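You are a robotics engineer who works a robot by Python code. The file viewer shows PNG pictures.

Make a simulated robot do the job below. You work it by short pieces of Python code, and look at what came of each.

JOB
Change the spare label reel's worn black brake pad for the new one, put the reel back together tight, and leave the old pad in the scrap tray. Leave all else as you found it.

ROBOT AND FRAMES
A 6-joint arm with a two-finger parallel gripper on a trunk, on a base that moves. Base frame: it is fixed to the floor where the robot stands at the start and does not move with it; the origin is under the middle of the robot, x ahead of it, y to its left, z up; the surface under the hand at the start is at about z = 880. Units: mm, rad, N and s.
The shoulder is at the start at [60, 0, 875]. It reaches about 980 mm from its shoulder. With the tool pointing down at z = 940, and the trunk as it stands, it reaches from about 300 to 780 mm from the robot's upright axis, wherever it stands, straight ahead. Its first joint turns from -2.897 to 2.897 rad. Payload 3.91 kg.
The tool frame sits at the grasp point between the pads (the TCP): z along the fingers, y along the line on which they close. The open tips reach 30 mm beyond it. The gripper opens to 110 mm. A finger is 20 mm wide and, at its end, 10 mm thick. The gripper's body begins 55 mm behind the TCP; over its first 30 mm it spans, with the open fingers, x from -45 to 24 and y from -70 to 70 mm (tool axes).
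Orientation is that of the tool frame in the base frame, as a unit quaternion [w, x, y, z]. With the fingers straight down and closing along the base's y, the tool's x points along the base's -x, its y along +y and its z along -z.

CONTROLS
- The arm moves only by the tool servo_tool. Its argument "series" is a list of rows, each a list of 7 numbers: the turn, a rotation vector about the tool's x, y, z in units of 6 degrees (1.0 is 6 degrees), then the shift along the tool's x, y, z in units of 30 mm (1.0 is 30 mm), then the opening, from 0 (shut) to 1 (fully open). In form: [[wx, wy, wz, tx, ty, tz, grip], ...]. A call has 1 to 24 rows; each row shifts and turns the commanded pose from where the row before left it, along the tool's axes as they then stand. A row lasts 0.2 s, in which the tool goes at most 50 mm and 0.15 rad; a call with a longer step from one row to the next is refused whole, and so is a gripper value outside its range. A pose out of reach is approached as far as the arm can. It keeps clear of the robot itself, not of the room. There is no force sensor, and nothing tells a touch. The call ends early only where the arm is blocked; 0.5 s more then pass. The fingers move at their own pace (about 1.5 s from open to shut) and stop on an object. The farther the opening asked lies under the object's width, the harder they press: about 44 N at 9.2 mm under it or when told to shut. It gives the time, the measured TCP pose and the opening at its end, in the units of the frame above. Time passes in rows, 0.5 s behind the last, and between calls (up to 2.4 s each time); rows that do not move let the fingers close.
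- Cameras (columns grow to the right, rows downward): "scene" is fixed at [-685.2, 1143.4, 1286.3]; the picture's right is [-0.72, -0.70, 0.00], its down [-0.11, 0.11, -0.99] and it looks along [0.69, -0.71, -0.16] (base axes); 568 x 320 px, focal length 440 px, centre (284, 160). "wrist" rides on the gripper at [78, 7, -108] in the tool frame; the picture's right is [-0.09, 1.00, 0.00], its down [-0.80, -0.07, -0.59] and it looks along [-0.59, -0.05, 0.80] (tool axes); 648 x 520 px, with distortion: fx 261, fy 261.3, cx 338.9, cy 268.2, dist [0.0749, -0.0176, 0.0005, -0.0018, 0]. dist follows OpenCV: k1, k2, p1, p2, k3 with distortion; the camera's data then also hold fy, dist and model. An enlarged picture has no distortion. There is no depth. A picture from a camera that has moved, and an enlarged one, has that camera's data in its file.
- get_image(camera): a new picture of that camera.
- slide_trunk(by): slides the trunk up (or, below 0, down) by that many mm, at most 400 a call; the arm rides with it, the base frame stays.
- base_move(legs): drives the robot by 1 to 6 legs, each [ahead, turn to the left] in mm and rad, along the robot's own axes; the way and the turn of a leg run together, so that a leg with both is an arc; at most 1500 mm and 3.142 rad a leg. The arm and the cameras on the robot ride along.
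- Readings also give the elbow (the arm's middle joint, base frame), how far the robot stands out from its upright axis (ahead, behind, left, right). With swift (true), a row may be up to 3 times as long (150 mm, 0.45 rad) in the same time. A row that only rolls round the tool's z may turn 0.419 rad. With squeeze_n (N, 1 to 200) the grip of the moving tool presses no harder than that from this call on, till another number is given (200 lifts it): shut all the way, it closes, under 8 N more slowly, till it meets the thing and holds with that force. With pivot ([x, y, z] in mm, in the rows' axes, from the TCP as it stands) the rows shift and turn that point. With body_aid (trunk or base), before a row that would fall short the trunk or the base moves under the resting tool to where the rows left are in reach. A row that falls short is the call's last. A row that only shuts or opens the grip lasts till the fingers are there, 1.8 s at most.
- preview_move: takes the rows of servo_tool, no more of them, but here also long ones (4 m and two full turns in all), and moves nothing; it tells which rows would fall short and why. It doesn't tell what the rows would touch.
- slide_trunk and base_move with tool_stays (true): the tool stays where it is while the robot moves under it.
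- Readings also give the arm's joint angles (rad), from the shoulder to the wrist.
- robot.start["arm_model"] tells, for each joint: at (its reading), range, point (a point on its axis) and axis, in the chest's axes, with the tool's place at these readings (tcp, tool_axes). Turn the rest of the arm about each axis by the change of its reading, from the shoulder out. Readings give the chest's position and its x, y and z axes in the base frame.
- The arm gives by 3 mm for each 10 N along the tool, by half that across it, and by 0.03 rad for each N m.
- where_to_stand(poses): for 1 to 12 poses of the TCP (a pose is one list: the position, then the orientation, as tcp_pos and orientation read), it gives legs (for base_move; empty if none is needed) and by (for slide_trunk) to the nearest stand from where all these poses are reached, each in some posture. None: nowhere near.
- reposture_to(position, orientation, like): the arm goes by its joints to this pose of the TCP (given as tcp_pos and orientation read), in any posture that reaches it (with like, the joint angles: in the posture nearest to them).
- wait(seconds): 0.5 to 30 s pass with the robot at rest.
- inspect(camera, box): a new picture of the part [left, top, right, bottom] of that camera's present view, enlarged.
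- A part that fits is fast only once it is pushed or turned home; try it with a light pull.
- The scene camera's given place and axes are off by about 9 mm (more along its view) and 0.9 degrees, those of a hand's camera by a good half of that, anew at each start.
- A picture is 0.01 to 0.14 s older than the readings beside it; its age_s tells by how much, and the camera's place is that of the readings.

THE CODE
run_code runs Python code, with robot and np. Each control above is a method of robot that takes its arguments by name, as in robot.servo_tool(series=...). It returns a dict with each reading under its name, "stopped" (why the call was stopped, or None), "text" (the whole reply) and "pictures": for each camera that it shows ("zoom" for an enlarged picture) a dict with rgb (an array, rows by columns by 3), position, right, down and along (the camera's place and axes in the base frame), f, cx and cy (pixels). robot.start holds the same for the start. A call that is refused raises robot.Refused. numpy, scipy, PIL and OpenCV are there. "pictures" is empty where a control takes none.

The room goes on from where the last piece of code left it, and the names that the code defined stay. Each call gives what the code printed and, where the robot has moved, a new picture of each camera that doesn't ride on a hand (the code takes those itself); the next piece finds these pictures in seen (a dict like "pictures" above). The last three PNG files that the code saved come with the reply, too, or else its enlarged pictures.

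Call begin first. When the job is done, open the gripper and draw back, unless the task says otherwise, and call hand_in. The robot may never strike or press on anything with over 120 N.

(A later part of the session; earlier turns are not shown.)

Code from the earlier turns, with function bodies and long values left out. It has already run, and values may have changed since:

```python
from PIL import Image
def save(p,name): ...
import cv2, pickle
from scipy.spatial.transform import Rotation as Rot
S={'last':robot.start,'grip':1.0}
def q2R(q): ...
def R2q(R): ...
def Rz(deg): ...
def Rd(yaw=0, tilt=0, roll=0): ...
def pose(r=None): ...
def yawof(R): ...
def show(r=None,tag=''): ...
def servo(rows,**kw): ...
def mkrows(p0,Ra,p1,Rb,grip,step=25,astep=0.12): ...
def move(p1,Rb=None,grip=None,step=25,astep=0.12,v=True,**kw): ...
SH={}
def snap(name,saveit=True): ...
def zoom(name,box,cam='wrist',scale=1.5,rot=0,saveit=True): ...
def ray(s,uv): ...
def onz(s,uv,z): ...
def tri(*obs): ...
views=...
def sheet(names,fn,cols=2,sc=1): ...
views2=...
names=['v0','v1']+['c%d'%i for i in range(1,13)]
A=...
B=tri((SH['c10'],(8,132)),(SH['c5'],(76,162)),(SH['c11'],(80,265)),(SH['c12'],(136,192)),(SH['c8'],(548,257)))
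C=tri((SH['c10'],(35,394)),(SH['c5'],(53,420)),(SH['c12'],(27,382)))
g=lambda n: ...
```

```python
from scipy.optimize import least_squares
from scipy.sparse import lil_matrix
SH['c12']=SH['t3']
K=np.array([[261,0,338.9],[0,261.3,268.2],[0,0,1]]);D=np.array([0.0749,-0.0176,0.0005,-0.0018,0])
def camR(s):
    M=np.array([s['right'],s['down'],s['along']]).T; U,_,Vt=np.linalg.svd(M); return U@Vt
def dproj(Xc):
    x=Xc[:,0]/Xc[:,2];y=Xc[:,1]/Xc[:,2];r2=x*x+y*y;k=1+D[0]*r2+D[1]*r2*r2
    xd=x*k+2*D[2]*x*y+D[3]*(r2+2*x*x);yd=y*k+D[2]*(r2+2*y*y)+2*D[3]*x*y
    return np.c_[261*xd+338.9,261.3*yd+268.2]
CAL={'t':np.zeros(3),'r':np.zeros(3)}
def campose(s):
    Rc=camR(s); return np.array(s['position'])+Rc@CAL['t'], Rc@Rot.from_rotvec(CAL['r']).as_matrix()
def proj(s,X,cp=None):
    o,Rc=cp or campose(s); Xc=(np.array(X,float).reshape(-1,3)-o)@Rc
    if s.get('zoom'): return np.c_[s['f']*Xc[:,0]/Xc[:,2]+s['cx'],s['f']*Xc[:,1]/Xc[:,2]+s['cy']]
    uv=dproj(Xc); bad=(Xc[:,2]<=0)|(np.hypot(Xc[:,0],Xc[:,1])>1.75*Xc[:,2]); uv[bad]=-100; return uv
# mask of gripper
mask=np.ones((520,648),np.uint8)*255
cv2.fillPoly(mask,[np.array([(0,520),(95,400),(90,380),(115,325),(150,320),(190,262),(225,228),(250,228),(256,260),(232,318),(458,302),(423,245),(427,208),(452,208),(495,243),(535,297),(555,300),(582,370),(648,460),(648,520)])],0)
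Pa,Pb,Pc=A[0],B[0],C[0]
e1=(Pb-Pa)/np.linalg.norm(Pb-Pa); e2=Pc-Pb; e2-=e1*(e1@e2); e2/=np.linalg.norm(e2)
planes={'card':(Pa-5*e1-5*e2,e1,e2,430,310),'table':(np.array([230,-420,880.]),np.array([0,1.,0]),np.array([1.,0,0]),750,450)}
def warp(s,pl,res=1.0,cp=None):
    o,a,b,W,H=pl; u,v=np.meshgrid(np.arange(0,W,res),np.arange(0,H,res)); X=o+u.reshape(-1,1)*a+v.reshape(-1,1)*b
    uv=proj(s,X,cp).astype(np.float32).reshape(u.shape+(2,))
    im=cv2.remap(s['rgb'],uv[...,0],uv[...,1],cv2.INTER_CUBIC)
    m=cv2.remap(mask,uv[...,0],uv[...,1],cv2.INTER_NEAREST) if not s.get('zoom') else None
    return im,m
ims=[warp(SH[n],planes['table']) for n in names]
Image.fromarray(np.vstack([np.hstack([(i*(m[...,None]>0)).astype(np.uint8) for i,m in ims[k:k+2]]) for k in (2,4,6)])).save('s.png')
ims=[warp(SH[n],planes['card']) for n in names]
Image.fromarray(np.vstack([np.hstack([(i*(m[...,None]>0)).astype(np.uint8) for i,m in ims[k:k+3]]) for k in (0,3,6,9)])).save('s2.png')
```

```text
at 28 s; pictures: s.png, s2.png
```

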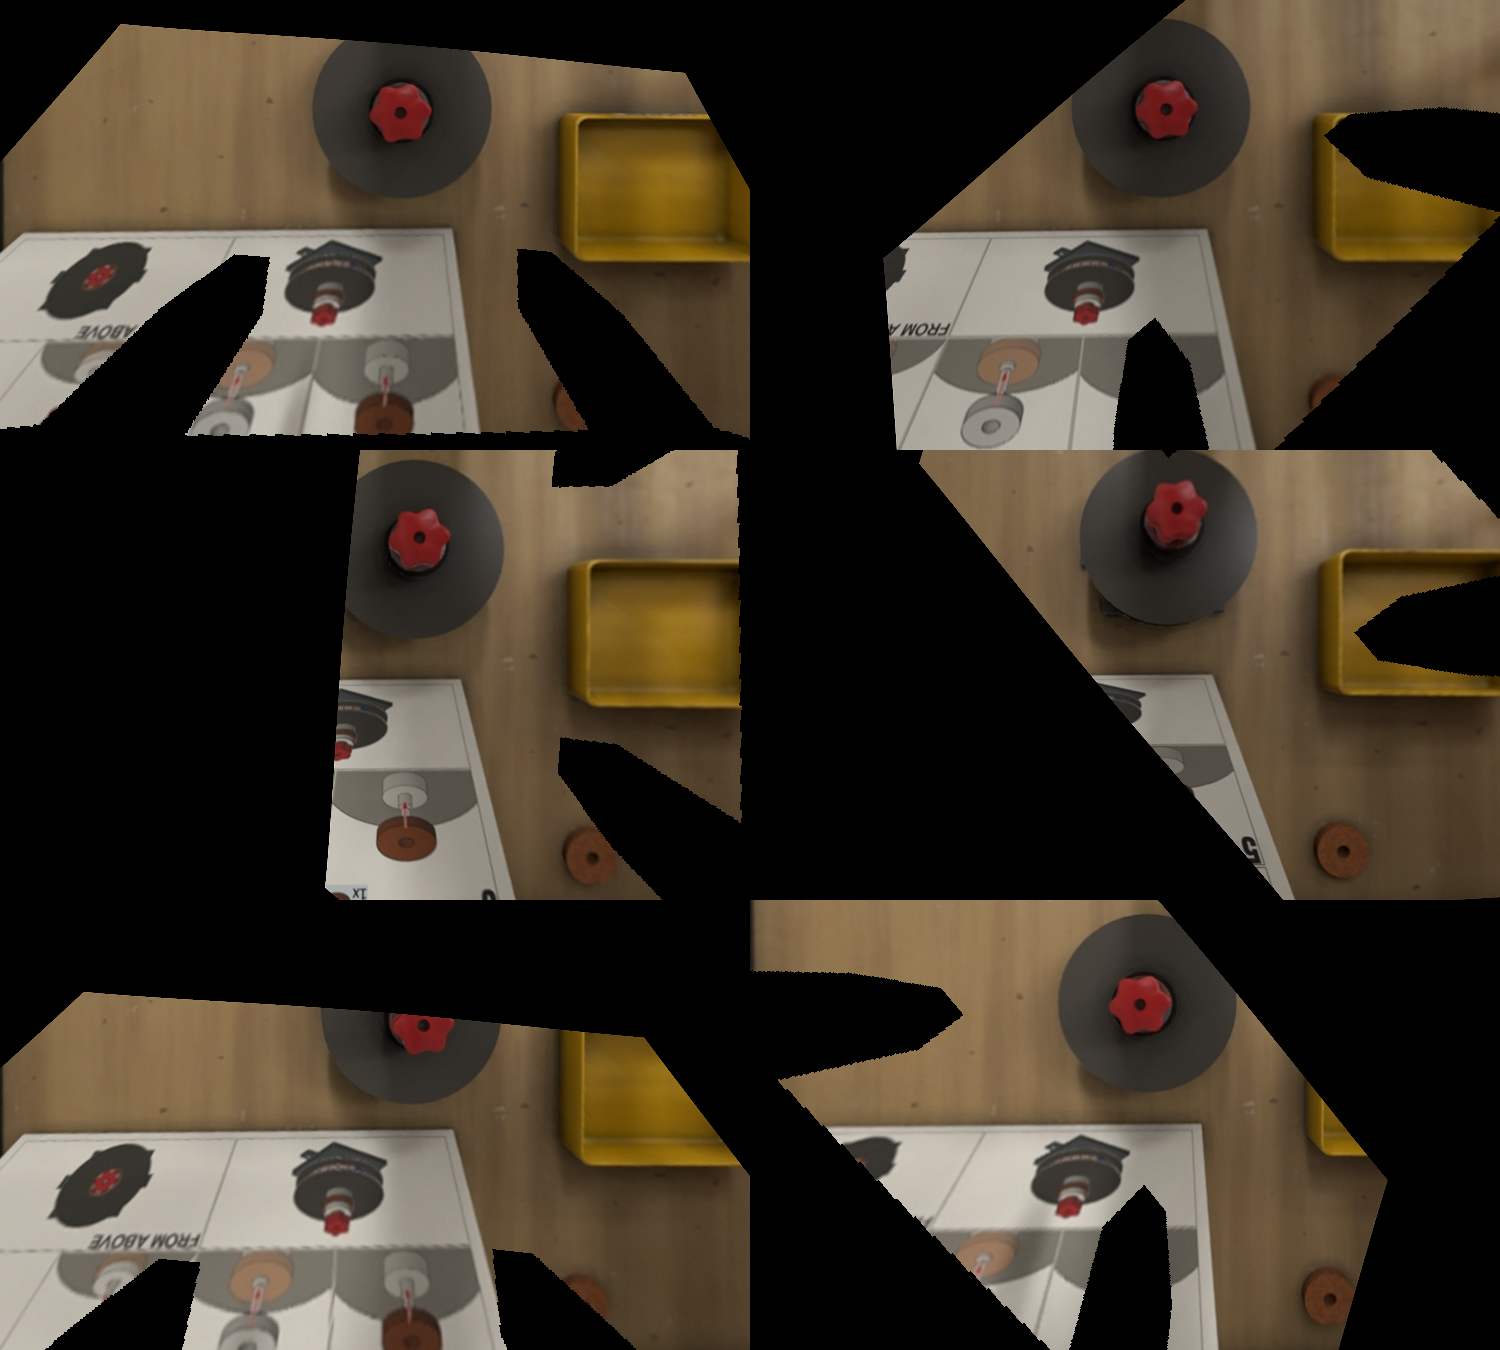

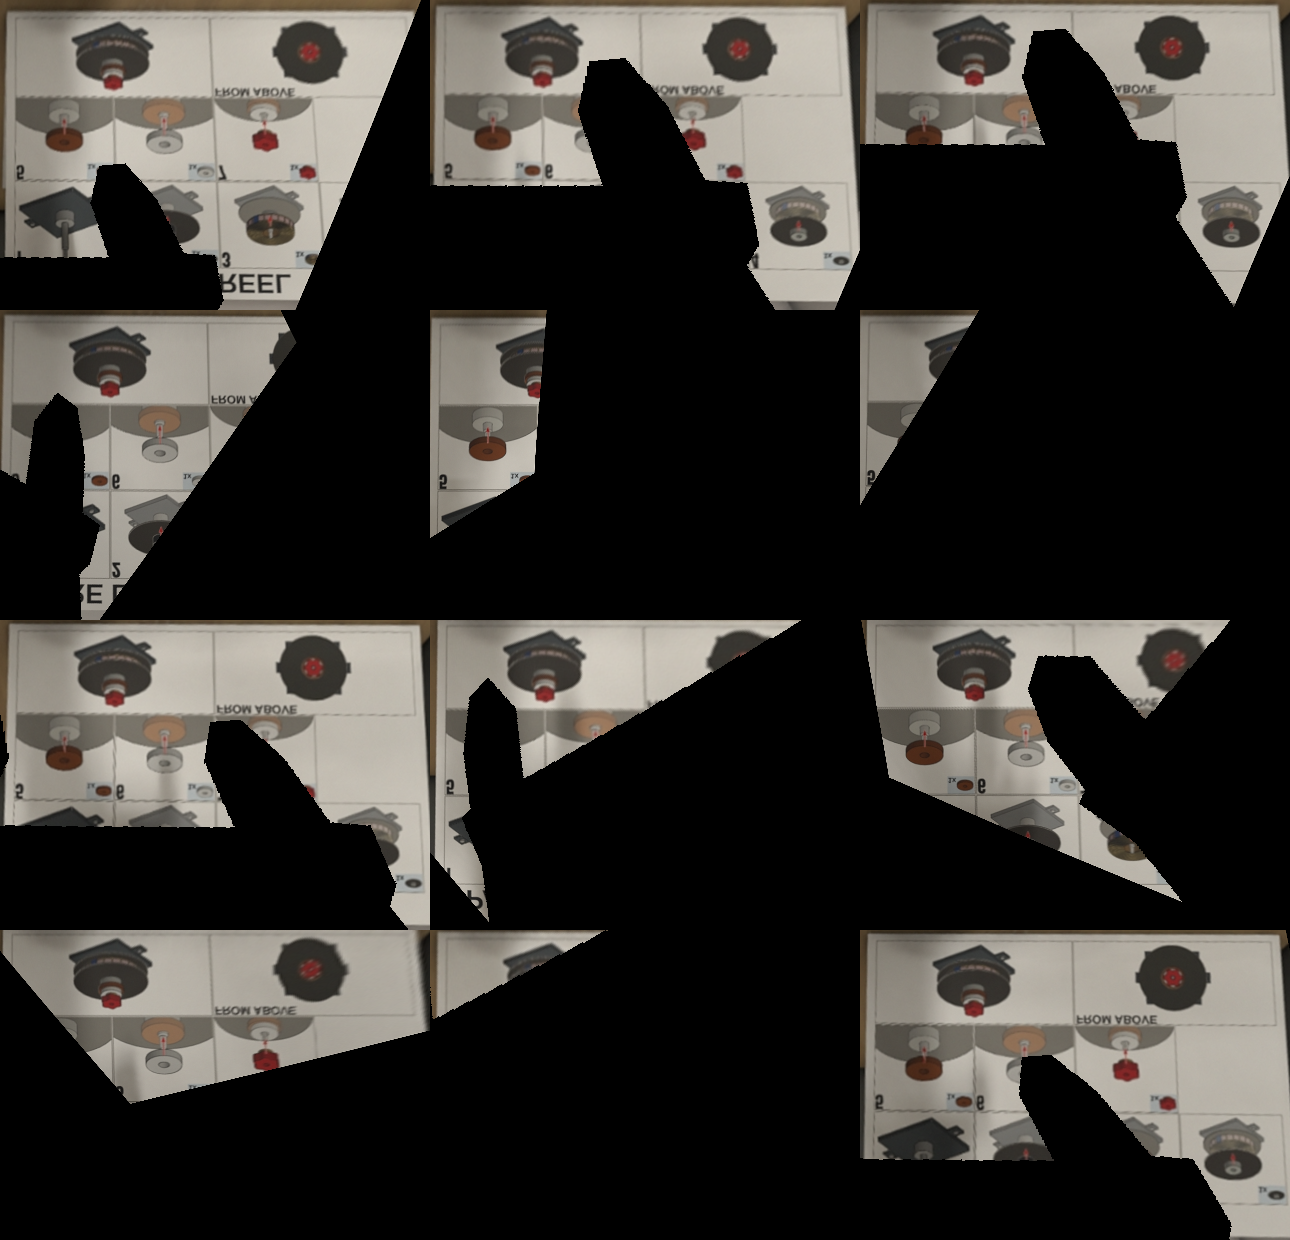

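```python
def occl_mask(s,pl,cp=None):
    # for the table: hide what stands on it
    m=mask.copy()
    if pl=='table':
        hsv=cv2.cvtColor(s['rgb'],cv2.COLOR_RGB2HSV).astype(int)
        wood=(hsv[...,0]>=10)&(hsv[...,0]<=24)&(hsv[...,1]>60)&(hsv[...,1]<175)&(hsv[...,2]>55)
        wood=cv2.morphologyEx(wood.astype(np.uint8),cv2.MORPH_CLOSE,np.ones((7,7),np.uint8))
        wood=cv2.erode(wood,np.ones((5,5),np.uint8))
        m=m*wood
    return m
def warpg(s,pn,cp=None):
    o,a,b,W,H=planes[pn]; u,v=np.meshgrid(np.arange(0,W,1.),np.arange(0,H,1.)); X=o+u.reshape(-1,1)*a+v.reshape(-1,1)*b
    uv=proj(s,X,cp).astype(np.float32).reshape(u.shape+(2,))
    g=np.log(cv2.cvtColor(s['rgb'],cv2.COLOR_RGB2GRAY).astype(np.float32)+10)
    im=cv2.remap(g,uv[...,0],uv[...,1],cv2.INTER_CUBIC,borderMode=cv2.BORDER_REPLICATE)
    m=cv2.remap(occl_mask(s,pn),uv[...,0],uv[...,1],cv2.INTER_NEAREST)
    im=cv2.GaussianBlur(im,(0,0),1.2)-cv2.GaussianBlur(im,(0,0),4)
    return im,m
def tracks(names,cps,sr=10,h=11):
    T=[]
    for pn in planes:
        o,a,b,W,H=planes[pn]
        Ws={n:warpg(SH[n],pn,cps.get(n)) for n in names}
        er={n:cv2.erode(Ws[n][1],np.ones((2*h+7,2*h+7),np.uint8),borderValue=0) for n in names}
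        taken=np.zeros((H,W),np.uint8)
        for ref in ['c10','c5','c2','c11','c9','c6','c3','v0']:
            im,m=Ws[ref]; mm=((er[ref]>0)&(taken==0)).astype(np.uint8)
            if pn=='card': mm[:14]=0;mm[:,:14]=0;mm[:,405:]=0;mm[285:]=0
            pts=cv2.goodFeaturesToTrack(im,40,0.04,14,mask=mm,blockSize=7)
            if pts is None: continue
            for x,y in pts[:,0].astype(int):
                if x<h+sr or y<h+sr or x>=W-h-sr or y>=H-h-sr: continue
                t=im[y-h:y+h+1,x-h:x+h+1]; ob=[]
                for n in names:
                    I=Ws[n][0][y-h-sr:y+h+sr+1,x-h-sr:x+h+sr+1]
                    c=cv2.matchTemplate(I,t,cv2.TM_CCOEFF_NORMED); _,mx,_,(i,j)=cv2.minMaxLoc(c)
                    if mx<0.82 or i in(0,2*sr) or j in(0,2*sr) or not er[n][y+j-sr,x+i-sr]: continue
                    Hs=np.array([[c[j,i+1]-2*c[j,i]+c[j,i-1],(c[j+1,i+1]-c[j+1,i-1]-c[j-1,i+1]+c[j-1,i-1])/4],[0,c[j+1,i]-2*c[j,i]+c[j-1,i]]]);Hs[1,0]=Hs[0,1]
                    if np.linalg.eigvalsh(Hs).max()>-0.012: continue
                    dd=-np.linalg.solve(Hs,[(c[j,i+1]-c[j,i-1])/2,(c[j+1,i]-c[j-1,i])/2])
                    if np.abs(dd).max()>1: continue
                    X=o+(x+i-sr+dd[0])*a+(y+j-sr+dd[1])*b
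                    ob.append((n,proj(SH[n],X,cps.get(n))[0]))
                if len(ob)>=3: T.append((pn,o+x*a+y*b,ob)); cv2.circle(taken,(int(x),int(y)),10,1,-1)
    return T
def BA(names,T,sp=0.5,sa=0.0015):
    nv=len(names);ix={n:i for i,n in enumerate(names)}
    vi=np.array([ix[n] for t in T for n,_ in t[2]]);pi=np.array([k for k,t in enumerate(T) for _ in t[2]]);uv=np.array([u for t in T for _,u in t[2]])
    P0=np.array([SH[n]['position'] for n in names]);Rs=np.array([camR(SH[n]) for n in names])
    X0=np.array([t[1] for t in T])
    def cams(x):
        d=x[6:6+6*nv].reshape(nv,6)
        Rn=Rot.from_rotvec(d[:,3:]/1000).as_matrix()@Rs
        return P0+d[:,:3]+Rn@x[:3], Rn@Rot.from_rotvec(x[3:6]/1000).as_matrix(), d
    def f(x):
        o,Rc,d=cams(x);X=X0+x[6+6*nv:].reshape(-1,3)
        Xc=np.einsum('ni,nij->nj',X[pi]-o[vi],Rc[vi])
        return np.r_[((dproj(Xc)-uv)/0.2).ravel(),(d/np.array([sp]*3+[sa*1000]*3)).ravel()*0.5]
    n=6+6*nv+3*len(T); J=lil_matrix((2*len(vi)+6*nv,n),dtype=int)
    for k in range(len(vi)):
        J[2*k:2*k+2,:6]=1;J[2*k:2*k+2,6+6*vi[k]:12+6*vi[k]]=1;J[2*k:2*k+2,6+6*nv+3*pi[k]:9+6*nv+3*pi[k]]=1
    for k in range(6*nv): J[2*len(vi)+k,6+k]=1
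    x=np.zeros(n);x[:3]=CAL['t'];x[3:6]=CAL['r']*1000
    from scipy.optimize._numdiff import approx_derivative,group_columns
    import scipy.sparse as sps
    grp=group_columns(J)
    for it in range(15):
        r=f(x);Jm=approx_derivative(f,x,sparsity=(J,grp),method='2-point',abs_step=1e-4).tocsr()
        w=np.ones(len(r)); e=np.linalg.norm(r[:2*len(vi)].reshape(-1,2),axis=1); w[:2*len(vi)]=np.repeat(1/(1+(e/(2 if it>3 else 20))**2),2); w[2*len(vi):]=4
        Hh=(Jm.T@sps.diags(w)@Jm).toarray()+1e-6*np.eye(n); x=x-np.linalg.solve(Hh,Jm.T@(w*r))
    o,Rc,d=cams(x); e=np.linalg.norm(f(x)[:2*len(vi)].reshape(-1,2),axis=1)*0.2
    print('obs',len(vi),'med px',np.median(e),'cal',x[:6],'sd',np.sqrt(np.diag(np.linalg.inv(Hh))[:6]))
    return x,o,Rc,d,X0+x[6+6*nv:].reshape(-1,3),np.bincount(vi,minlength=nv)
cps={}
for it in range(3):
    T=tracks(names,cps,sr=12 if it==0 else 5)
    x,o,Rc,d,X,cnt=BA(names,T)
    CAL['t']=x[:3].copy();CAL['r']=x[3:6]/1000
    cps={n:(o[i],Rc[i]) for i,n in enumerate(names)}
    tb=np.array([t[0]=='table' for t in T])
    print('table z',np.median(X[tb,2]),np.std(X[tb,2]),tb.sum(),(~tb).sum())
    planes['table'][0][2]=np.median(X[tb,2])
    Xc=X[~tb];c=np.median(Xc,0)
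    for k in range(3):
        c=Xc.mean(0);nrm=np.linalg.svd(Xc-c)[2][2];dd=(Xc-c)@nrm;Xc=Xc[np.abs(dd)<2.5*dd.std()]
    o_,a_,b_,W,H=planes['card'];o_=o_-nrm*((o_-c)@nrm);a_=a_-nrm*(a_@nrm);a_/=np.linalg.norm(a_);b2=np.cross(nrm,a_);b2*=np.sign(b2@b_);planes['card']=(o_,a_,b2,W,H)
for i,n in enumerate(names): print(n,cnt[i],d[i])
print(planes['card'])
```

```text
obs 721 med px 0.08528245094005336 cal [ 1.48 -2.52 -1.46  2.35  1.32  8.79] sd [0.21 0.61 0.84 0.58 1.31 1.62]
table z 879.0612618429184 2.708322431367358 40 70
obs 746 med px 0.07668815940992957 cal [ 1.5  -2.45 -1.55  2.33  1.16  8.92] sd [0.21 0.6  0.83 0.57 1.29 1.6 ]
table z 879.1877478212814 2.830968751624324 48 65
obs 744 med px 0.07875429935459988 cal [ 1.53 -2.45 -1.56  2.3   1.2   8.73] sd [0.21 0.61 0.83 0.58 1.29 1.6 ]
table z 879.2048084762356 2.806240924079224 47 67
v0 81 [ 0.13  0.32 -0.43  0.23  0.83  0.31]
v1 70 [-0.34 -0.71  0.89  0.23  0.01 -0.01]
c1 55 [ 0.41  0.22  0.07  1.28 -0.48  0.65]
c2 45 [ 0.45  0.03 -0.06  0.18 -2.99 -3.1 ]
c3 24 [-0.02  0.11 -0.54 -1.31 -0.25  0.55]
c4 23 [-0.04 -0.53  0.54  0.12  0.16  0.16]
c5 81 [-0.02  0.04 -0.21  0.31  0.31 -0.22]
c6 43 [ 0.52  0.02  0.82 -0.5  -1.32  0.32]
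c7 50 [-0.78  0.11  0.07 -0.32  0.1   2.57]
c8 57 [-0.02  0.22  0.4  -0.6   1.32 -0.88]
c9 18 [ 0.19  0.29 -0.03  0.71  1.33  1.09]
c10 88 [-0.08 -0.42  0.29 -0.04  2.07  0.84]
c11 42 [-0.19  0.54 -0.56  0.04 -1.29 -0.85]
c12 67 [-0.21 -0.25 -1.26  0.23  0.79 -1.48]
(array([456.23,  37.48, 888.87]), array([ 0., -1., -0.]), array([0.5 , 0.  , 0.87]), 430, 310)
at 28 s; pictures: none, as the robot has not moved
```

```python
for n in names: SH[n]['cp']=cps[n]
_cp0=campose
def campose(s):
    if 'cp' in s: return s['cp']
    Rc=camR(s); return np.array(s['position'])+Rc@CAL['t'], Rc@Rot.from_rotvec(CAL['r']).as_matrix()
def ray(s,uv):
    uv=np.array(uv,float).reshape(-1,2)
    if s.get('zoom') or 'dist' not in s: xy=(uv-[s['cx'],s['cy']])/s['f']
    else: xy=cv2.undistortPoints(uv.reshape(-1,1,2),K,D).reshape(-1,2)
    o,Rc=campose(s); d=np.c_[xy,np.ones(len(xy))]@Rc.T
    return o,d/np.linalg.norm(d,axis=1,keepdims=True)
print(tri((SH['c1'],(331,96)),(SH['c2'],(353,99)),(SH['c3'],(394,94)),(SH['c4'],(398,190)),(SH['c6'],(319,110)),(SH['c7'],(277,100)),(SH['c8'],(290,195)),(SH['c9'],(345,219)),(SH['c11'],(340,184))))
# mean nominal camera pose in tool frame
tt=np.array([SH[n]['R'].T@(SH[n]['position']-SH[n]['tp']) for n in names[1:]]); TC0=tt.mean(0)
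RC0=Rot.from_matrix([SH[n]['R'].T@camR(SH[n]) for n in names]).mean().as_matrix()
TC=TC0+RC0@CAL['t']; RC=RC0@Rot.from_rotvec(CAL['r']).as_matrix()
print(TC0,tt.std(0),TC,np.round(RC.T,4).tolist())
def settle(t=0.5):
    r=robot.wait(seconds=t); S['last']=r; return r
move([335,-14,1100],Rd(0)); move([335,-14,1050],Rd(0)); settle(); show()
s=snap('k0'); uv=proj(s,[335,-14,985])[0]; print(uv)
zoom('k0z',[uv[0]-75,uv[1]-60,uv[0]+75,uv[1]+60]); print({k:v for k,v in SH['k0z'].items() if k!='rgb'})
```

```text
(array([332.84, -12.81, 991.02]), [0.7, 0.78, 0.62, 0.77, 0.41, 0.29, 0.6, 0.33, 0.72])
[  77.73    6.71 -108.99] [0.69 0.72 0.53] [  80.48    8.49 -108.78] [[-0.0943, 0.9955, -0.0056], [-0.8017, -0.0793, -0.5925], [-0.5903, -0.0513, 0.8056]]
 t 29.0 p [ 334.6  -12.7 1100.5] yaw 0.23 z [0.006, -0.002, -1.0] w 110.1 q [0.047, -0.335, 0.0, 1.895, -0.002, 1.576, -0.051] 
 t 30.1 p [ 334.5  -14.8 1050.3] yaw -0.23 z [-0.002, 0.002, -1.0] w 110.1 q [0.056, -0.335, 0.0, 2.037, 0.002, 1.445, -0.051] 
 t 30.6 p [ 334.5  -14.8 1050.5] yaw -0.23 z [-0.002, 0.002, -1.0] w 110.1 q [0.056, -0.335, 0.0, 2.035, 0.002, 1.445, -0.051] 
[337.39 217.25]
{'position': array([ 256.8,   -7.8, 1159.1]), 'right': array([0.09, 1.  , 0.  ]), 'down': array([ 0.8 , -0.08,  0.59]), 'along': array([ 0.59, -0.05, -0.81]), 'f': 1134.8, 'cx': 331.6, 'cy': 479.2, 'age_s': 0.043, 'tp': array([ 334.5,  -14.8, 1050.5]), 'R': array([[-1.,  0., -0.],
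       [ 0.,  1.,  0.],
       [ 0.,  0., -1.]]), 'zoom': True}
at 31 s; pictures: scene, k0.png, k0z.png
```

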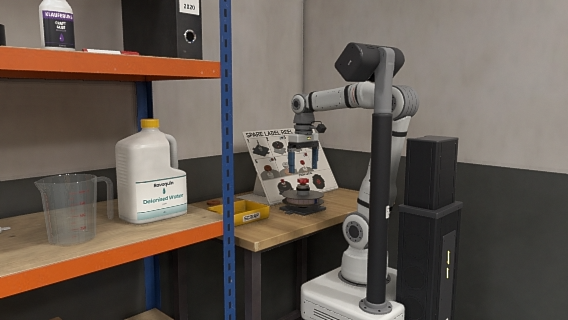

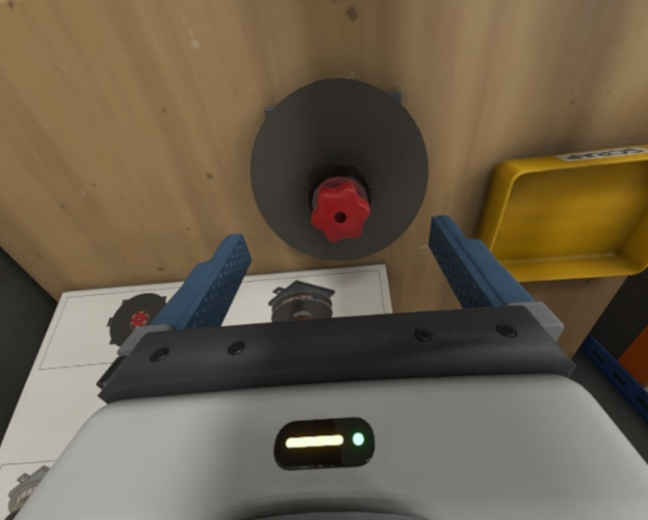

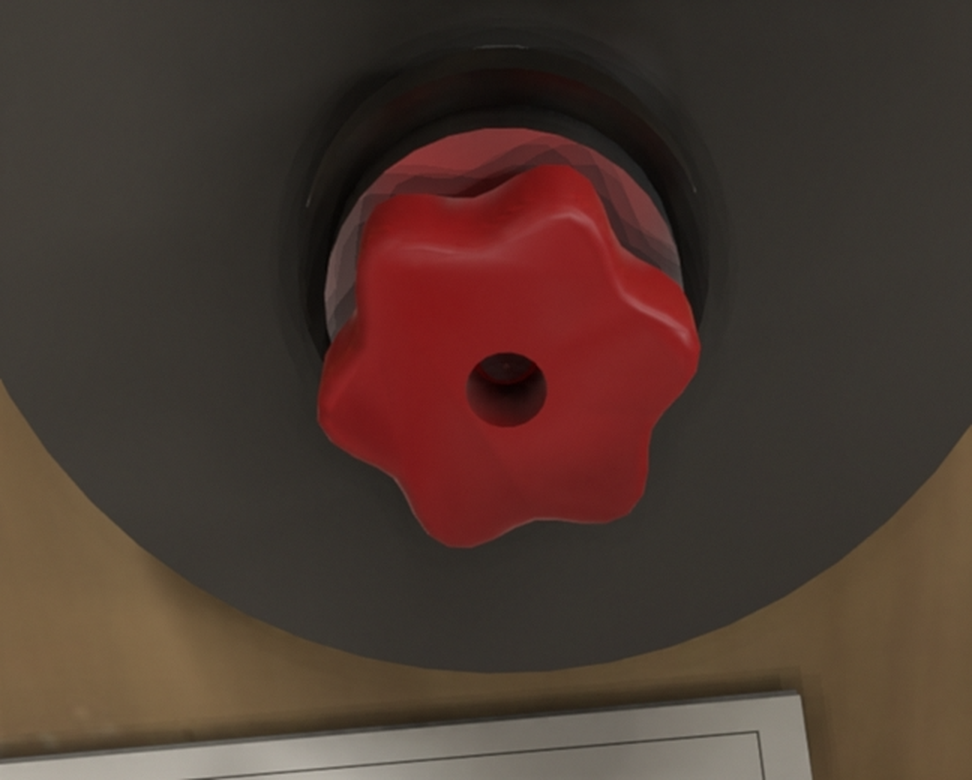

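```python
from PIL import ImageDraw
def tproj(s,Xt):
    Xc=(np.array(Xt,float).reshape(-1,3)-TC)@RC
    if s.get('zoom'): return np.c_[s['f']*Xc[:,0]/Xc[:,2]+s['cx'],s['f']*Xc[:,1]/Xc[:,2]+s['cy']]
    return dproj(Xc)
def draw(s,polys,fn,scale=1.5,gain=1.0,ret=False):
    a=np.clip(255*(s['rgb']/255.)**(1/gain),0,255).astype(np.uint8)
    im=Image.fromarray(a).resize((int(a.shape[1]*scale),int(a.shape[0]*scale)),Image.LANCZOS); d=ImageDraw.Draw(im)
    for uv,col in polys:
        q=(np.array(uv)+0.5)*scale-0.5
        for u in q: d.ellipse([u[0]-0.8,u[1]-0.8,u[0]+0.8,u[1]+0.8],fill=col)
    if ret: return im
    im.save(fn)
def circ(c,r,n=72):
    a=np.linspace(0,2*np.pi,n,endpoint=False); return np.array(c,float)+np.c_[r*np.cos(a),r*np.sin(a),0*a]
def seg(a,b,n=10): return np.linspace(a,b,n)
def fingerpts(w):
    P=[]
    for sg in(-1,1):
        y0,y1=sg*w/2,sg*(w/2+10)
        P+=[seg([10,y0,30],[10,y1,30],5),seg([10,y0,30],[-10,y0,30]),seg([10,y0,30],[10,y0,0]),seg([-10,y0,30],[-10,y0,0]),seg([10,y1,30],[10,y1,0])]
    return np.vstack(P)
a=zoom('fl',[195,215,275,279],saveit=False); b=zoom('fr',[410,200,490,264],saveit=False)
ia=draw(a,[(tproj(a,fingerpts(110.1)),'yellow')],'',1,1.6,True); ib=draw(b,[(tproj(b,fingerpts(110.1)),'yellow')],'',1,1.6,True)
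Image.fromarray(np.hstack([np.array(ia),np.array(ib)])).save('f.png')
move([270,-13,1060],Rd(0,-0)); settle(); show()
s=snap('k1',False); uv=proj(s,[333,-13,970])[0]; print(uv)
zoom('k1z',[uv[0]-75,uv[1]-60,uv[0]+75,uv[1]+60]);
```

```text
t 31.4 p [ 298.6  -14.7 1055.8] yaw 0.23 z [-0.0, 0.002, -1.0] w 110.1 q [0.063, -0.429, 0.0, 2.086, 0.002, 1.485, -0.066] 
 t 31.9 p [ 299.   -14.6 1055.8] yaw 0.11 z [-0.002, 0.002, -1.0] w 110.1 q [0.063, -0.428, 0.0, 2.084, 0.002, 1.485, -0.065] 
[340.97 240.26]
at 32 s; pictures: scene, f.png, k1z.png
```

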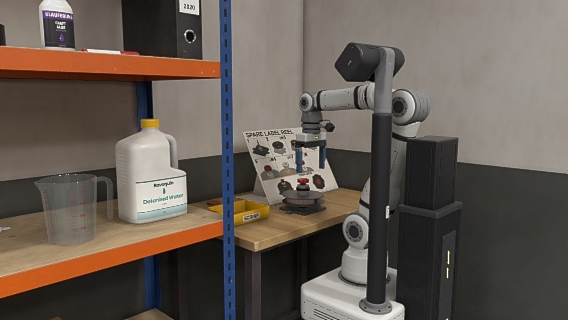

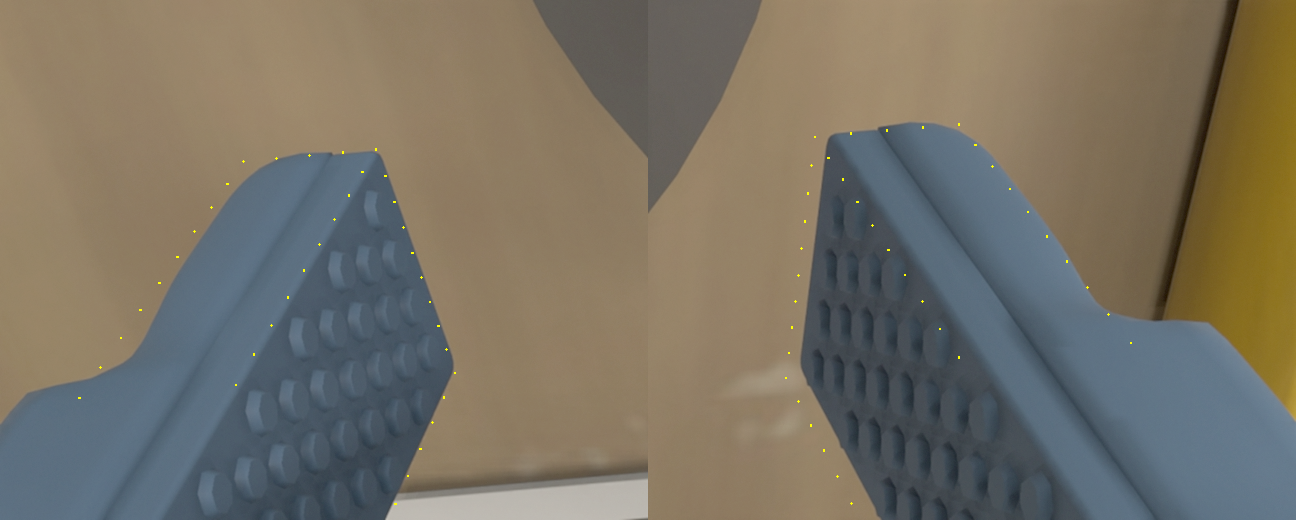

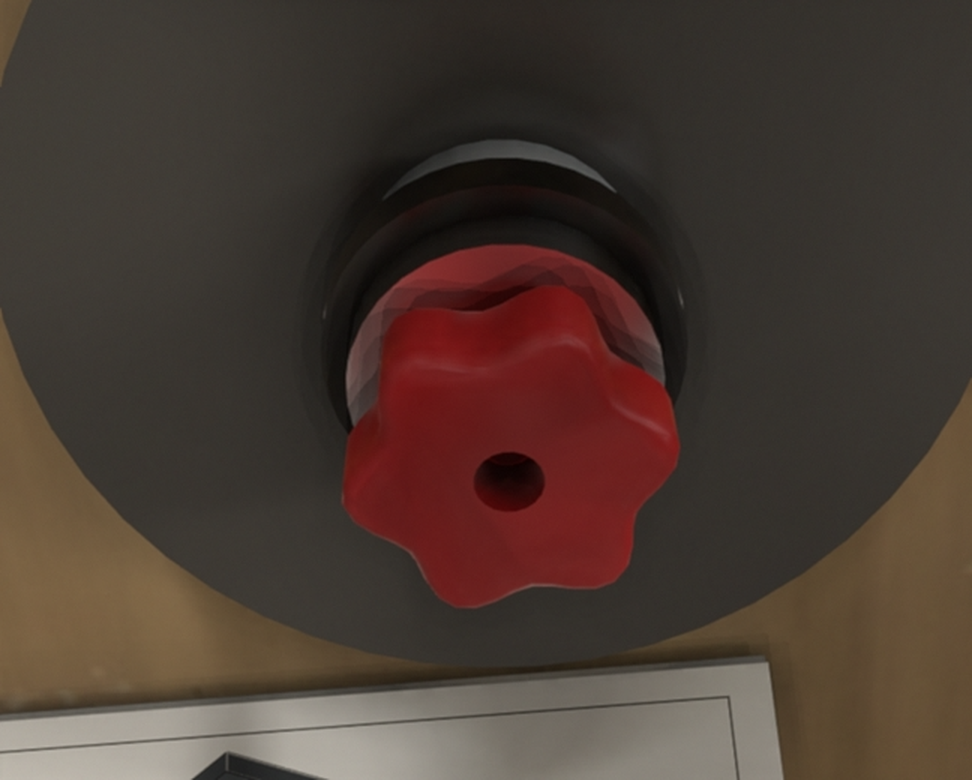

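```python
AX=np.array([332.8,-12.8])
def zat(name,X,half=50,saveit=False,**kw):
    p,R=pose(); Xt=R.T@(np.array(X,float)-p); uv=dproj(((Xt-TC)@RC)[None])[0]
    h=half*520/648
    return zoom(name,[uv[0]-half,max(0,uv[1]-h),uv[0]+half,max(0,uv[1]-h)+2*h],saveit=saveit,**kw)
def top(s,c,z,half=30,res=0.1,gain=1.0):
    # view from above: right = -y, up = +x
    g=np.arange(-half,half,res)+res/2; u,v=np.meshgrid(g,g)
    X=np.c_[c[0]-v.ravel(),c[1]-u.ravel(),np.full(u.size,z)]
    uv=proj(s,X).astype(np.float32).reshape(u.shape+(2,))
    im=cv2.remap(s['rgb'],uv[...,0],uv[...,1],cv2.INTER_CUBIC)
    im=np.clip(255*(im/255.)**(1/gain),0,255).astype(np.uint8)
    n=len(g)//2; im[n,::4]=(0,255,0); im[::4,n]=(0,255,0)
    return im
for i,yaw in enumerate([90,160,-90,-160]):
    if i==2: move([*AX,1050],Rd(35),astep=0.14,v=False)
    r=move([*AX,1050],Rd(yaw),astep=0.14,v=False); settle(); show(r)
    snap('k%d'%(i+2),False); zat('k%dz'%(i+2),[*AX,985],60)
ims=[top(SH['k%dz'%i],AX,991,25,0.11) for i in range(6)]
Image.fromarray(np.vstack([np.hstack(ims[:3]),np.hstack(ims[3:])])).save('s.png')
sheet(['k2','k3','k4','k5'],'s2.png')
```

```text
t 34.7 p [ 332.7  -12.8 1050. ] yaw 90.16 z [0.0, -0.0028, -1.0] w 110.1 q [0.047, -0.34, 0.0, 2.04, -0.003, 1.44, -1.62] 
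 t 37.4 p [ 333.2  -12.2 1049.3] yaw 159.61 z [-0.0023, -0.0016, -1.0] w 110.1 q [0.042, -0.339, 0.0, 2.039, -0.003, 1.445, -2.829] 
 t 44.9 p [ 330.8  -11.9 1049.7] yaw -90.16 z [-0.0028, 0.0028, -1.0] w 110.1 q [0.044, -0.346, 0.0, 2.044, 0.002, 1.447, 1.531] 
 t 47.7 p [ 332.   -11.9 1049.8] yaw -160.19 z [0.002, 0.0003, -1.0] w 110.1 q [0.044, -0.346, 0.0, 2.044, -0.002, 1.442, 2.752]
at 48 s; pictures: scene, s.png, s2.png
```

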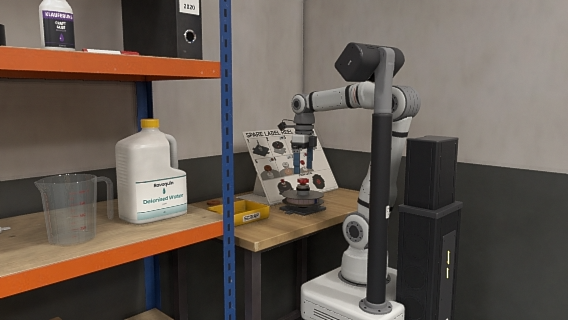

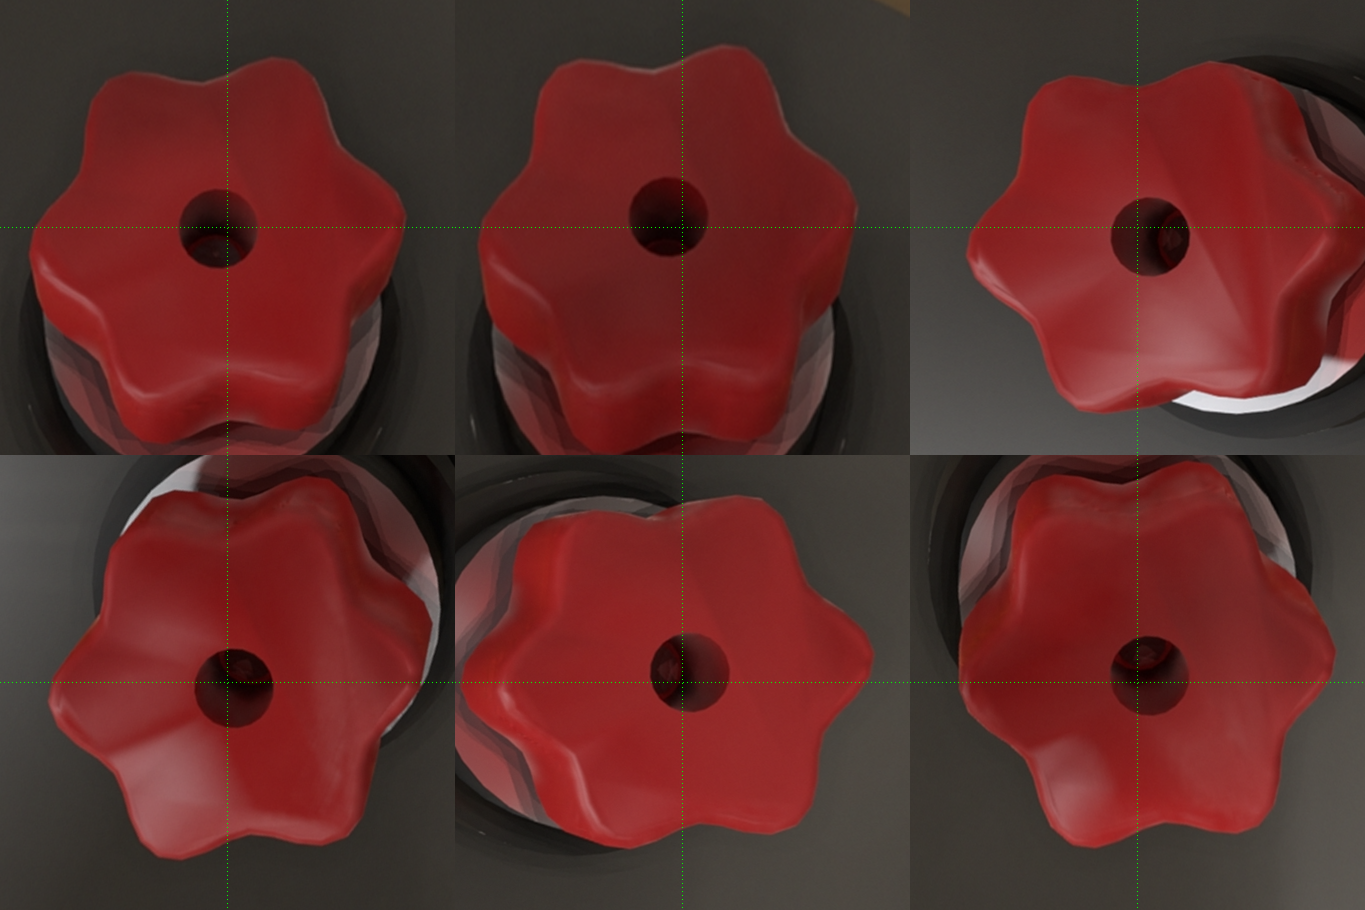

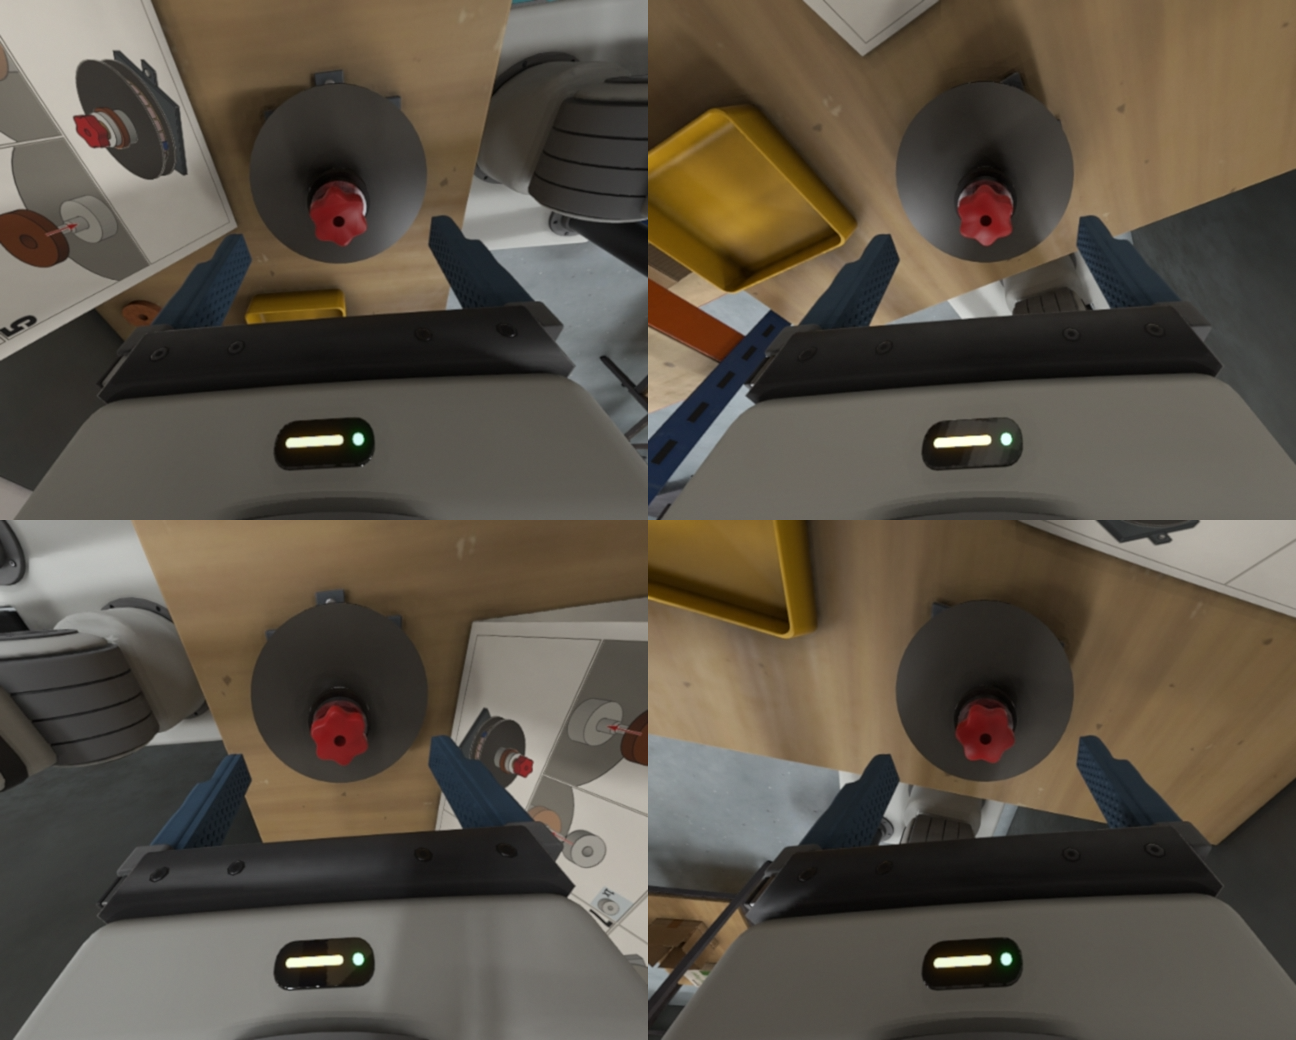

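```python
hp=[(218,228.3),(213,216),(240,236),(233.5,233),(235,217.5),(240,220.5)]
ob=[]
for i,(u,v) in enumerate(hp):
    X=[AX[0]-(-25+(v+.5)*0.11),AX[1]-(-25+(u+.5)*0.11),991]
    print(SH['k%d'%i]['position']-SH['k%dz'%i]['position'])
    ob.append(('k%d'%i,proj(SH['k%d'%i],X)[0]))
# hole centres in far views by dark centroid of the top-plane warp
for n in ['v1','c1','c2','c3','c4','c6','c7','c8','c9','c11','c12']:
    im=top(SH[n],AX,991,8,0.1); rr=im[...,0].astype(float); rr[80,::4]=rr[81,::4]; rr[::4,80]=rr[::4,81]
    ring=np.median(rr); m=rr<0.72*np.percentile(rr,70); yy,xx=np.nonzero(m); 
    (u,v),rad=cv2.minEnclosingCircle(np.c_[xx,yy].astype(np.float32))
    X=[AX[0]-(-8+(v+.5)*0.1),AX[1]-(-8+(u+.5)*0.1),991]; print(n,np.round(X,2),rad*0.1)
    if 3.5<rad*.1<5.2: ob.append((n,proj(SH[n],X)[0]))
names2=names+['k%d'%i for i in range(6)]
for it in range(2):
    T=tracks(names2,cps,sr=6)
    T+= [('hole',np.array([*AX,991.]),ob[:6])]*3+[('hole',np.array([*AX,991.]),ob)]
    x,o,Rc,d,X,cnt=BA(names2,T)
    CAL['t']=x[:3].copy();CAL['r']=x[3:6]/1000
    cps={n:(o[i],Rc[i]) for i,n in enumerate(names2)}
    for n in names2: SH[n]['cp']=cps[n]
    tb=np.array([t[0]=='table' for t in T]); print('table z',np.median(X[tb,2]),'hole',X[-2:])
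for i,n in enumerate(names2): print(n,cnt[i],d[i])
tt=np.array([SH[n]['R'].T@(SH[n]['position']-SH[n]['tp']) for n in names2[1:]]); TC0=tt.mean(0)
RC0=Rot.from_matrix([SH[n]['R'].T@camR(SH[n]) for n in names2]).mean().as_matrix()
TC=TC0+RC0@CAL['t']; RC=RC0@Rot.from_rotvec(CAL['r']).as_matrix()
print(TC0,tt.std(0),TC,np.round(RC.T,4).tolist())
a,b=SH['fl'],SH['fr']
ia=draw(a,[(tproj(a,fingerpts(110.1)),'yellow')],'',1,1.6,True); ib=draw(b,[(tproj(b,fingerpts(110.1)),'yellow')],'',1,1.6,True)
Image.fromarray(np.hstack([np.array(ia),np.array(ib)])).save('f.png')
```

```text
[0. 0. 0.]
[0. 0. 0.]
[0. 0. 0.]
[0. 0. 0.]
[0. 0. 0.]
[0. 0. 0.]
v1 [332.91 -12.67 991.  ] 4.28526496887207
c1 [332.95 -12.63 991.  ] 4.293519973754883
c2 [332.74 -12.76 991.  ] 4.419351196289063
c3 [332.64 -12.97 991.  ] 4.412304306030274
c4 [332.66 -13.01 991.  ] 4.415811538696289
c6 [333.01 -12.79 991.  ] 4.293947219848633
c7 [332.99 -13.16 991.  ] 4.393572616577148
c8 [332.78 -12.85 991.  ] 4.342042922973633
c9 [332.9  -12.95 991.  ] 4.224048233032227
c11 [333.24 -12.68 991.  ] 4.369138336181641
c12 [333.06 -12.78 991.  ] 4.303575134277344
obs 880 med px 0.09021215676283152 cal [ 0.98 -1.94 -1.75  2.36  0.6  10.77] sd [0.17 0.56 0.75 0.47 1.14 1.43]
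table z 879.7656502160692 hole [[332.92 -13.02 992.62]
 [332.92 -13.02 992.49]]
obs 777 med px 0.08666799861772073 cal [ 0.97 -2.   -1.64  2.47  0.59 10.99] sd [0.17 0.57 0.76 0.48 1.14 1.44]
table z 879.6449902620948 hole [[332.96 -13.01 992.5 ]
 [332.94 -13.01 992.37]]
v0 74 [-0.01  0.34 -0.38 -0.07  0.64  0.17]
v1 66 [-0.43 -0.6   1.01  0.19  0.23  0.05]
c1 50 [ 0.27  0.37  0.16  1.26 -0.29  0.65]
c2 41 [ 0.23 -0.05  0.13  0.02 -2.24 -3.2 ]
c3 24 [-0.33 -0.37 -0.49 -1.07 -0.17 -0.1 ]
c4 21 [-0.29 -1.07  0.78 -0.18 -0.32 -0.02]
c5 74 [-0.12  0.34 -0.23 -0.44  0.59 -0.68]
c6 41 [ 0.78  0.21  0.86 -0.46 -0.81  0.4 ]
c7 47 [-0.48  0.08  0.12 -0.13 -0.06  2.36]
c8 52 [ 0.46 -0.54  0.53  0.63  1.47 -0.86]
c9 16 [0.37 0.59 0.16 1.3  1.72 0.99]
c10 76 [-0.06 -0.09  0.34 -1.    2.43  0.22]
c11 34 [-0.46  0.69 -0.36  0.43 -1.18 -0.54]
c12 62 [-0.34 -0.3  -1.13  0.5   1.41 -1.14]
k0 20 [ 0.41 -0.51 -0.03 -0.03 -1.24  0.02]
k1 11 [ 0.01 -1.09 -0.88 -0.33 -0.37  0.87]
k2 24 [ 0.54  1.13  0.06  1.79 -0.04 -0.34]
k3 11 [ 0.5   0.21  0.24 -0.75  0.5   0.79]
k4 16 [-0.43  0.01 -0.68 -0.01 -0.91 -0.1 ]
k5 17 [-0.61  0.65 -0.22 -0.96  0.51 -0.52]
[  77.93    6.86 -108.96] [0.86 0.73 0.53] [  80.42    8.05 -109.09] [[-0.0966, 0.9953, -0.0069], [-0.8014, -0.0819, -0.5925], [-0.5903, -0.0517, 0.8055]]
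at 48 s; pictures: f.png
```

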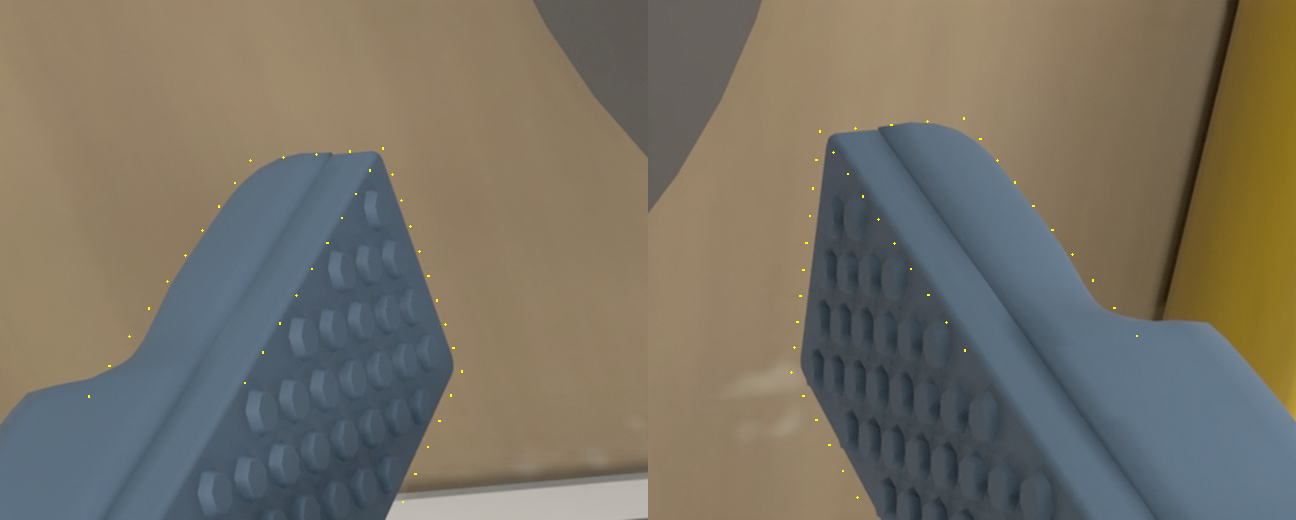

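```python
AX=np.array([332.95,-13.0])
for i in range(6): SH['k%dz'%i]['cp']=SH['k%d'%i]['cp']
from scipy.ndimage import map_coordinates,gaussian_filter
def edges(s,c,r,w=2.0,n=90,angs=None,minc=4,sign=0):
    a=np.radians(angs) if angs is not None else np.linspace(0,2*np.pi,n,endpoint=False)
    t=np.arange(-w,w+1e-6,0.05); out=[]
    img=[gaussian_filter(s['rgb'][...,k].astype(float),0.8) for k in range(3)]
    for ang in a:
        X=np.array(c)+np.outer(r+t,[np.cos(ang),np.sin(ang),0]); uv=proj(s,X)
        if uv.min()<2 or uv[:,0].max()>645 or uv[:,1].max()>517: continue
        if not s.get('zoom') and mask[uv[:,1].astype(int),uv[:,0].astype(int)].min()==0: continue
        pr=np.array([map_coordinates(I,[uv[:,1],uv[:,0]],order=3,prefilter=False) for I in img])
        dp=np.gradient(pr,axis=1)/np.linalg.norm(uv[1]-uv[0])
        g=np.linalg.norm(dp,axis=0) if sign==0 else np.maximum(sign*dp.sum(0)/1.73,0)
        k=g.argmax()
        if k<2 or k>len(t)-3 or g[k]<minc: continue
        out.append(uv[k])
    return np.array(out)
def fitcirc(obs,c,r,fix=()):
    x0=np.r_[c,r].astype(float); fr=[i for i in range(4) if i not in fix]
    def f(v):
        x=x0.copy();x[fr]=v
        return np.concatenate([np.linalg.norm(onz(s,uv,x[2])[:,:2]-x[:2],axis=1)-x[3] for s,uv in obs if len(uv)])
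    R_=least_squares(f,x0[fr],loss='cauchy',f_scale=0.15); x=x0.copy();x[fr]=R_.x
    return x,np.median(np.abs(R_.fun)),len(R_.fun)
x=np.r_[AX,940,70]
for w in(8,3,2):
    obs=[(SH[n],edges(SH[n],x[:3],x[3],w)) for n in names2]
    x,e,n=fitcirc(obs,x[:3],x[3]); print('flange',x,e,n)
FL=x.copy()
r=robot.inspect(camera='scene',box=[283,174,325,198]); p=r['pictures']['zoom']; SH['sz']=dict(p,zoom=True); print({k:v for k,v in p.items() if k!='rgb'})
draw(p,[],'sz.png',2,1.4)
```

```text
flange [333.   -13.01 936.1   74.69] 0.1020721493762693 1406
flange [333.   -13.01 936.1   74.68] 0.10019369831002223 1415
flange [333.   -13.01 936.09  74.69] 0.1007803253407289 1418
{'position': array([-685.2, 1143.4, 1286.3]), 'right': array([-0.72, -0.7 ,  0.  ]), 'down': array([-0.11,  0.11, -0.99]), 'along': array([ 0.69, -0.71, -0.16]), 'f': 5861.3, 'cx': 17.3, 'cy': -186.7, 'age_s': 0.051}
at 48 s; pictures: sz.png
```

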